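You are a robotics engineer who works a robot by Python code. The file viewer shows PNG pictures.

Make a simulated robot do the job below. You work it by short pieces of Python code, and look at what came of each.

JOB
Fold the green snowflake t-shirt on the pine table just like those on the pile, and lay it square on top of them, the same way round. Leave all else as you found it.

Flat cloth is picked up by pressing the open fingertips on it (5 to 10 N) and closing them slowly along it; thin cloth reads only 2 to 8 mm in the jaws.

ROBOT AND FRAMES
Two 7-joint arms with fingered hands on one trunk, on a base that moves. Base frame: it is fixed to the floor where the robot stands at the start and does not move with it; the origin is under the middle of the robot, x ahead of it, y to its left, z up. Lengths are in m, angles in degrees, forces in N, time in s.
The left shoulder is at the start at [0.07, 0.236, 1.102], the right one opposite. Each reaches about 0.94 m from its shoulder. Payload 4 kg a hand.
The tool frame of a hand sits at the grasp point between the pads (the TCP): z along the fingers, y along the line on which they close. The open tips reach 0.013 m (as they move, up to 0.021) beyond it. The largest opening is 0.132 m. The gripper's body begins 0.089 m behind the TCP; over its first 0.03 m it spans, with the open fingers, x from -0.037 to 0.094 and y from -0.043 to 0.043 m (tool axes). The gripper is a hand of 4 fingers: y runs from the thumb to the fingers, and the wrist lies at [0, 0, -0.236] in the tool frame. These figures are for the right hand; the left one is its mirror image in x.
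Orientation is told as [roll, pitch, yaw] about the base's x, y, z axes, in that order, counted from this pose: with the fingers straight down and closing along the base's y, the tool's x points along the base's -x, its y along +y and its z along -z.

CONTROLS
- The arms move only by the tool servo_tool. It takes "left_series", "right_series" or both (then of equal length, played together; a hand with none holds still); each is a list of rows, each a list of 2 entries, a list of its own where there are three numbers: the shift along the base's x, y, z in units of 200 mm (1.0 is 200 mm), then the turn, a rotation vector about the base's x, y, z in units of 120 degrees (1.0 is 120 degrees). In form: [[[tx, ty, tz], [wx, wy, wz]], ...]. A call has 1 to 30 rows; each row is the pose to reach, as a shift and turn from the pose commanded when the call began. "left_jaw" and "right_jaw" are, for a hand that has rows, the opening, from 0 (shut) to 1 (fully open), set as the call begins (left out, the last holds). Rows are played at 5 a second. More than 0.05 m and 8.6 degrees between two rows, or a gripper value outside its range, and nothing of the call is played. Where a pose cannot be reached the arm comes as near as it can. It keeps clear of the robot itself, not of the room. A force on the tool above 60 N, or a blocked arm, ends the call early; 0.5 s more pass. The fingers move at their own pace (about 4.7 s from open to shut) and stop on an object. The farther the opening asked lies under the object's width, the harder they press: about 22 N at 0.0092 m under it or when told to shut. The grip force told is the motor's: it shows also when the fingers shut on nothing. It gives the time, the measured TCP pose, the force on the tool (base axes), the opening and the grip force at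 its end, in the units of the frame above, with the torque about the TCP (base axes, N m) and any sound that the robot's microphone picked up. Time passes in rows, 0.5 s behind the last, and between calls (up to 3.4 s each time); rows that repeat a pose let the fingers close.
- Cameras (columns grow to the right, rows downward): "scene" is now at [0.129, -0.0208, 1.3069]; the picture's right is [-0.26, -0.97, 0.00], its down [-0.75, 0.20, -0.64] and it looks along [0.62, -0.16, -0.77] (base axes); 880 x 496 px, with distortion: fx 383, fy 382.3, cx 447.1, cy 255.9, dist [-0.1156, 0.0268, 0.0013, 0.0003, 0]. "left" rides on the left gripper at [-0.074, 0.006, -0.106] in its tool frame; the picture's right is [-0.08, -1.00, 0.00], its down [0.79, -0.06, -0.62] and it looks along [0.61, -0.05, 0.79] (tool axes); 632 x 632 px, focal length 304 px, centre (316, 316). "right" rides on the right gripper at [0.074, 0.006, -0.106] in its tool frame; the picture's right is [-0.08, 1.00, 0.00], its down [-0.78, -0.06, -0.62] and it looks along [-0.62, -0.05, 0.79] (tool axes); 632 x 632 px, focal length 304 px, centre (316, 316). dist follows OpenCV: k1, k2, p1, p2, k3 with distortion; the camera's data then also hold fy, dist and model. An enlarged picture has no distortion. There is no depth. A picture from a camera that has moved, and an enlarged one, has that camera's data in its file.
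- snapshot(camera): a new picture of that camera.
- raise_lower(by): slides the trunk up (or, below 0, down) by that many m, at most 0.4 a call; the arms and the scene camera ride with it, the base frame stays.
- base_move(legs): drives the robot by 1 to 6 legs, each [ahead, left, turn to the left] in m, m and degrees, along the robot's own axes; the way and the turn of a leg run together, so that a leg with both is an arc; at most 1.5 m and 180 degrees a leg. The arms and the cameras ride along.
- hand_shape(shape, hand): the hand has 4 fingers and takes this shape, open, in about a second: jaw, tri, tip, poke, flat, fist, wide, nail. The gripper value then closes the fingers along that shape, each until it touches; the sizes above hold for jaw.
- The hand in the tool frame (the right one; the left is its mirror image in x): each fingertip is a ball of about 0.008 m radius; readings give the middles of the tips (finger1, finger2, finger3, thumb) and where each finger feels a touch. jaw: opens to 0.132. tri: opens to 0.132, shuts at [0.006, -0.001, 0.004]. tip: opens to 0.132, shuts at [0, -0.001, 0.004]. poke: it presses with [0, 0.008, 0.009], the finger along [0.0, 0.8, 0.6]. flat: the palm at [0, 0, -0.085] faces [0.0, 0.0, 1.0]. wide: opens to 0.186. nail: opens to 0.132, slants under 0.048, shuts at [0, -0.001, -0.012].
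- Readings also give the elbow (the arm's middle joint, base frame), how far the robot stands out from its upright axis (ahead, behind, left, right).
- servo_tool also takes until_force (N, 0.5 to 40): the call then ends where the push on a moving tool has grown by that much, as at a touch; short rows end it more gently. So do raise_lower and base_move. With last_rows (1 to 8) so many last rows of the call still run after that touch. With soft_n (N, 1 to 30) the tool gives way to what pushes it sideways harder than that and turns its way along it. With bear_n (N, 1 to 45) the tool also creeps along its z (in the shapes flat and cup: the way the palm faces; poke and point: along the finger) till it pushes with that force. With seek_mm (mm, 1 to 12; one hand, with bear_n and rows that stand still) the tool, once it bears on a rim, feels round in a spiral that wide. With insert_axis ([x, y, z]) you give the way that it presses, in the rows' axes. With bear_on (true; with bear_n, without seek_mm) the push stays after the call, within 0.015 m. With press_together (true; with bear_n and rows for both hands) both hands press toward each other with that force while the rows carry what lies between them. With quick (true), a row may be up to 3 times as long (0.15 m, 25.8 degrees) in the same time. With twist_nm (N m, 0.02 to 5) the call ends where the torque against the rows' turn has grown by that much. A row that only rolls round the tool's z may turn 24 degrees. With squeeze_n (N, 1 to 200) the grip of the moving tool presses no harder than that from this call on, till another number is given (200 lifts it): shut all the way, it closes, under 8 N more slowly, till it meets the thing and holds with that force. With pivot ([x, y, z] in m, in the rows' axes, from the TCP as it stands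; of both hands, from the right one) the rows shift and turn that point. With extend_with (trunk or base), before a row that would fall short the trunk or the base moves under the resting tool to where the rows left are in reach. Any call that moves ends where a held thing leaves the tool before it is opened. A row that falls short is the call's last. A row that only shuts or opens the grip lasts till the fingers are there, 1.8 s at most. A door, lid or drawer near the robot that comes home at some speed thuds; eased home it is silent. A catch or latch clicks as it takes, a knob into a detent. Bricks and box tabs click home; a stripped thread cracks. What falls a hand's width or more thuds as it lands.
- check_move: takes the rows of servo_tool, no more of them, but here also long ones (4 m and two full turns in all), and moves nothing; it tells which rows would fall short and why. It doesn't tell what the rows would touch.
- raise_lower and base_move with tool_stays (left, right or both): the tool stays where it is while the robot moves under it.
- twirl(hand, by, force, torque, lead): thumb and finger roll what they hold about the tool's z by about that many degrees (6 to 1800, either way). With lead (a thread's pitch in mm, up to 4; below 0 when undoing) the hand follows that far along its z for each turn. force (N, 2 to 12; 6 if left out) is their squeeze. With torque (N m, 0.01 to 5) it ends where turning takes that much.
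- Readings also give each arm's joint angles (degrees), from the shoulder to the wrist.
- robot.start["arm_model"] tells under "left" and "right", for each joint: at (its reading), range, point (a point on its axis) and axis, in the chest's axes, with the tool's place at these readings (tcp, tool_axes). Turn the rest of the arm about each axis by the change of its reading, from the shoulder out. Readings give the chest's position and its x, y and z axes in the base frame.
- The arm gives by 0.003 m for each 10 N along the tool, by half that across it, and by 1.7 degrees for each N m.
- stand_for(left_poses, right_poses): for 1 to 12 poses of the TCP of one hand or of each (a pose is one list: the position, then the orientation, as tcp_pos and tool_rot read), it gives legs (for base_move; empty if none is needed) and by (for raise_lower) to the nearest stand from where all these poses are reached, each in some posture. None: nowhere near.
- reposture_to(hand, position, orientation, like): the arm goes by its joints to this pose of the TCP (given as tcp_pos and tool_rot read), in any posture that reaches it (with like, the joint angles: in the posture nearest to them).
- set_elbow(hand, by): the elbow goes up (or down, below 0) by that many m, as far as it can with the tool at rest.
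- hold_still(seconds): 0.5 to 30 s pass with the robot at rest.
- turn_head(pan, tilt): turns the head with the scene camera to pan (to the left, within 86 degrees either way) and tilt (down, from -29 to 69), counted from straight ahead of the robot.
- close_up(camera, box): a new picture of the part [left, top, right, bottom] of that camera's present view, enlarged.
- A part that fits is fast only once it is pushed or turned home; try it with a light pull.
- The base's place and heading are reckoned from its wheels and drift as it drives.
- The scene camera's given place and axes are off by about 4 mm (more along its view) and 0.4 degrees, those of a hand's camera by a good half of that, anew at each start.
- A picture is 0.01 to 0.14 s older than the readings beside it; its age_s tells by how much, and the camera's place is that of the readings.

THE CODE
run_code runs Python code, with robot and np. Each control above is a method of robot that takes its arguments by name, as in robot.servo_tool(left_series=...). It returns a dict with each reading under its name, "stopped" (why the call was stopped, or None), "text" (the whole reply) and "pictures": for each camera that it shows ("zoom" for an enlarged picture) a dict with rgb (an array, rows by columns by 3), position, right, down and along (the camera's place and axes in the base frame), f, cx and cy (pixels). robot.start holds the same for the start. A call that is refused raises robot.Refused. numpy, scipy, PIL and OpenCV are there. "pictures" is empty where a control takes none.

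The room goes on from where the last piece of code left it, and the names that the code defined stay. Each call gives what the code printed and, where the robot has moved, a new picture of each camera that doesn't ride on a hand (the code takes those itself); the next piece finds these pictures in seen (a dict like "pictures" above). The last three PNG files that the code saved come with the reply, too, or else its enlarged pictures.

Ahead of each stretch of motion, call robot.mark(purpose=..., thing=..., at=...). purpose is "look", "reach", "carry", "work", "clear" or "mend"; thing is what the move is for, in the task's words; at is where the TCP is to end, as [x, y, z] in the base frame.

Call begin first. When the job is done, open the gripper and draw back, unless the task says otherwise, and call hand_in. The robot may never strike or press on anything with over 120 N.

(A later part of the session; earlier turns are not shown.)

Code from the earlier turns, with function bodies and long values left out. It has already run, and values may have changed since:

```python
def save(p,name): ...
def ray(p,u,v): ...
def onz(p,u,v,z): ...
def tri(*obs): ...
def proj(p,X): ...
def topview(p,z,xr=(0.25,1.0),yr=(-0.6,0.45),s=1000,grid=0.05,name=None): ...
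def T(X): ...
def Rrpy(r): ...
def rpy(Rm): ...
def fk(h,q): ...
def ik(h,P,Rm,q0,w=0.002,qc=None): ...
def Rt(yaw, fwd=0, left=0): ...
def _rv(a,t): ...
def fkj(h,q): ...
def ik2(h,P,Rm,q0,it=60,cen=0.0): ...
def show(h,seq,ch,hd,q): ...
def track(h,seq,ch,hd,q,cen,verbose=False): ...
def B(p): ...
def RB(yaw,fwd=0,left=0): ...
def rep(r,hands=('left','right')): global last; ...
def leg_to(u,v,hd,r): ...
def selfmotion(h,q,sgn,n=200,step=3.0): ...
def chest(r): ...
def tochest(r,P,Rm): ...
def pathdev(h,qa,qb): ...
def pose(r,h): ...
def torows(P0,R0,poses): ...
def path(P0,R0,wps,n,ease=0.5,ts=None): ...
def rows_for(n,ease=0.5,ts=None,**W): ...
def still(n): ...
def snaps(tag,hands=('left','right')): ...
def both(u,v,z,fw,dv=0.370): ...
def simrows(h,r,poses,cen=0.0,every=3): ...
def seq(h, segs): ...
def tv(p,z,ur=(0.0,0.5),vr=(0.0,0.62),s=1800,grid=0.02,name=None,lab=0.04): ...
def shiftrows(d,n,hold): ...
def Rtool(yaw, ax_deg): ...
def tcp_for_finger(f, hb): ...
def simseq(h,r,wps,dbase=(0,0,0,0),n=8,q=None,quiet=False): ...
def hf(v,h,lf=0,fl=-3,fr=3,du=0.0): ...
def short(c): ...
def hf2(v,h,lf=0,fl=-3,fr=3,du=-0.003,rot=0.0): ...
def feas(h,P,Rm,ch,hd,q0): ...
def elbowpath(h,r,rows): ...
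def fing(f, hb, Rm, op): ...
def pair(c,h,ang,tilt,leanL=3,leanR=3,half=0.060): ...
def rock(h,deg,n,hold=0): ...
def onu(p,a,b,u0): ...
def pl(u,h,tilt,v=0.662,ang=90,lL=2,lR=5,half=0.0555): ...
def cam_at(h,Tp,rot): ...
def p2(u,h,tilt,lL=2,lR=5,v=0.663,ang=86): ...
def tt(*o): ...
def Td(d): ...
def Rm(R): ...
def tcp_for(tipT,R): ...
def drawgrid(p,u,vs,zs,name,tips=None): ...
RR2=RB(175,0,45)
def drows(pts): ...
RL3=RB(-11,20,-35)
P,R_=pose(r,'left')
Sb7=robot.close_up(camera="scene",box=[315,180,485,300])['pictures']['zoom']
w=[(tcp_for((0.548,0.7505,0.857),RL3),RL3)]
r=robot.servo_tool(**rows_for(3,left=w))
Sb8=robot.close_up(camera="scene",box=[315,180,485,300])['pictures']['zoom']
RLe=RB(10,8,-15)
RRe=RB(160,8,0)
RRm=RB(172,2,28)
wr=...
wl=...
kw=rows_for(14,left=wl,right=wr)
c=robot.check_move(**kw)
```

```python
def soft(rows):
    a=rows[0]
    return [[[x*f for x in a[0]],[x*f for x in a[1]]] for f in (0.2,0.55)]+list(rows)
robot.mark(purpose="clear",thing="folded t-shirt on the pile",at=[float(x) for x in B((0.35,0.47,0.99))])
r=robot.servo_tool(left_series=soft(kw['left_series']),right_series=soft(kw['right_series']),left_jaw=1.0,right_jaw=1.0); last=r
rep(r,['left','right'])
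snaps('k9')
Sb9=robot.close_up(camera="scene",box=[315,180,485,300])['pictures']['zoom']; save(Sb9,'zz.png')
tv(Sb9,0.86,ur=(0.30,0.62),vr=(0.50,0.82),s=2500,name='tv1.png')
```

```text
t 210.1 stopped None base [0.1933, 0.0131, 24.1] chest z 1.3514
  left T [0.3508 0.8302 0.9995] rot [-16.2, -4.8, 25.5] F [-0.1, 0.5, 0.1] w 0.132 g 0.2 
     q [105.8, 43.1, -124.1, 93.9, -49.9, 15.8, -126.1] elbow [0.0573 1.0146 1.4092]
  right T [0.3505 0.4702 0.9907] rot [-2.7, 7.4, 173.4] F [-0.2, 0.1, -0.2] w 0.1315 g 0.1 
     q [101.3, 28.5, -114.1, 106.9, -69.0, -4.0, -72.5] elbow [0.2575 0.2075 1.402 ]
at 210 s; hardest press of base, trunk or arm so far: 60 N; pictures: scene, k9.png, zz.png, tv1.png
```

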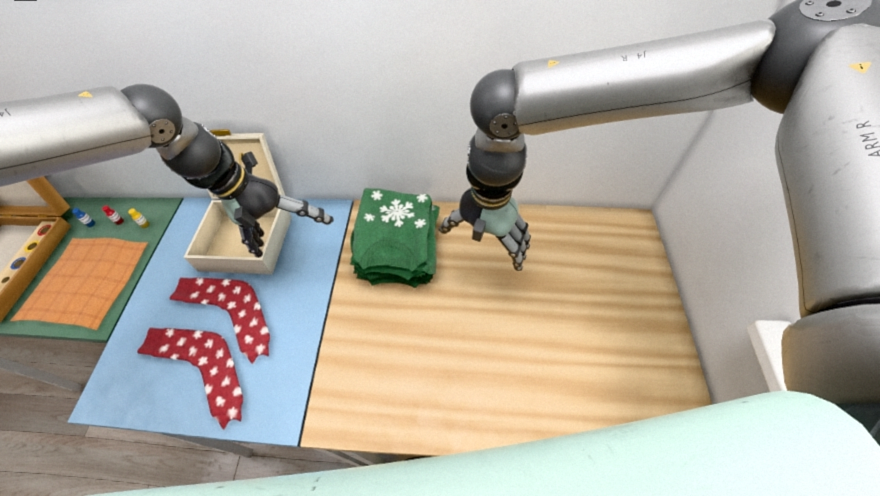

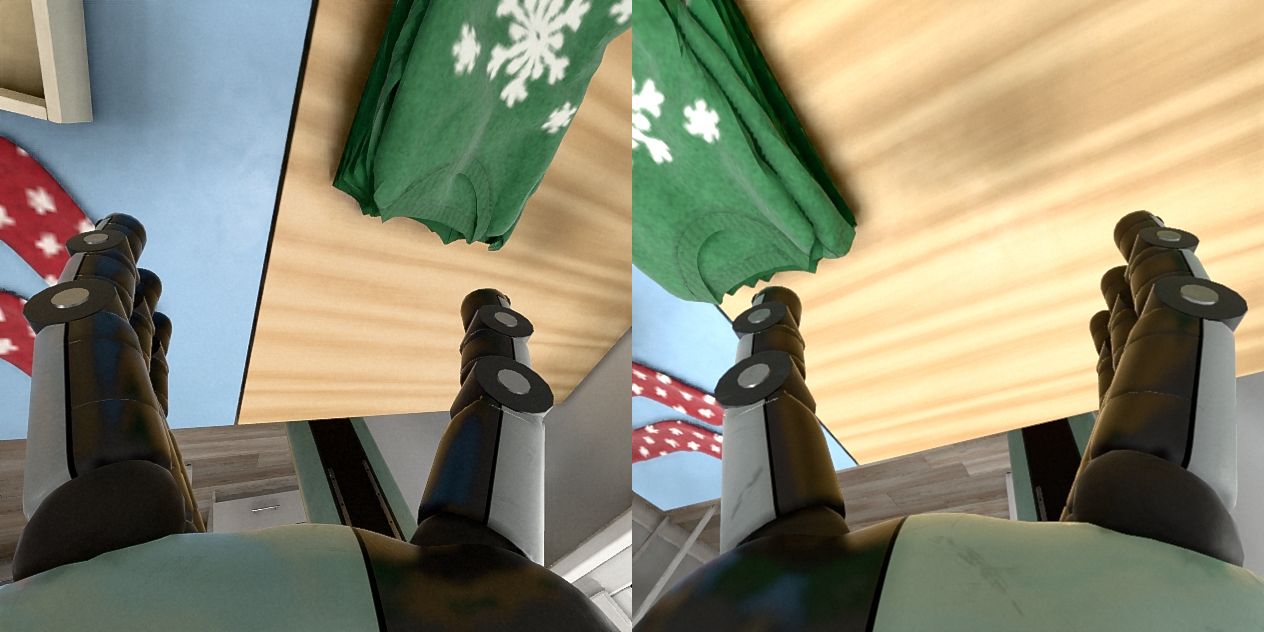

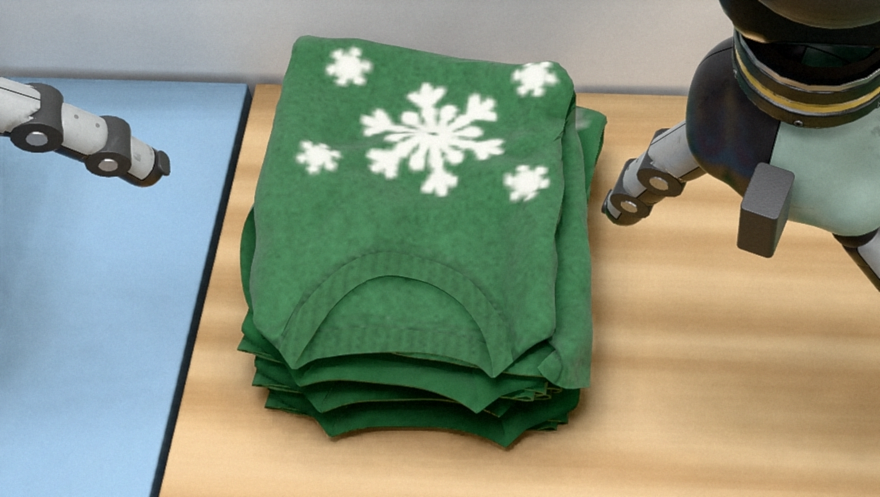

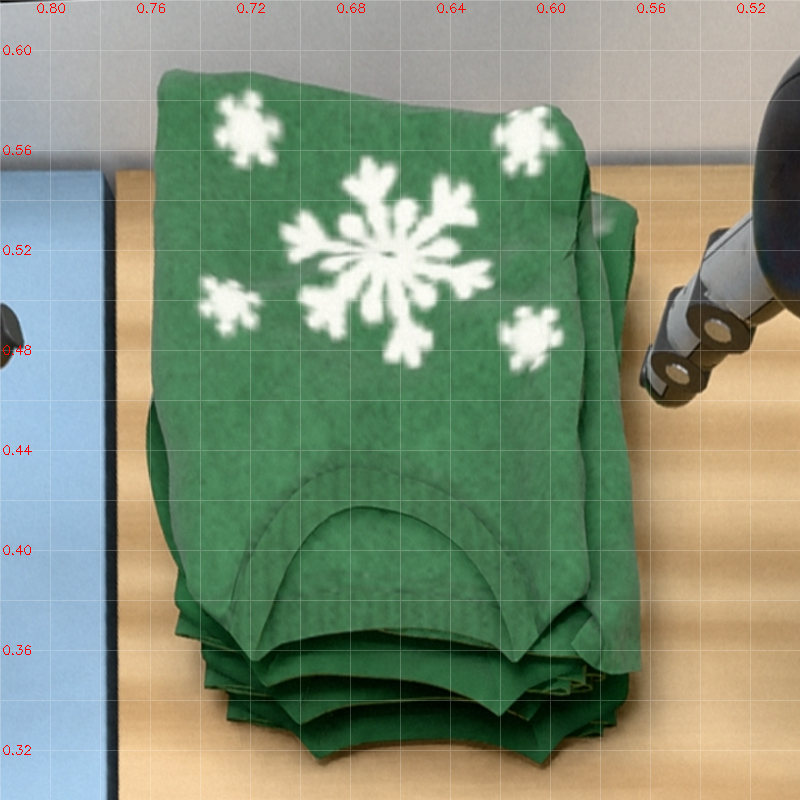

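Request:
hand_in()

```text
Handed in.
```

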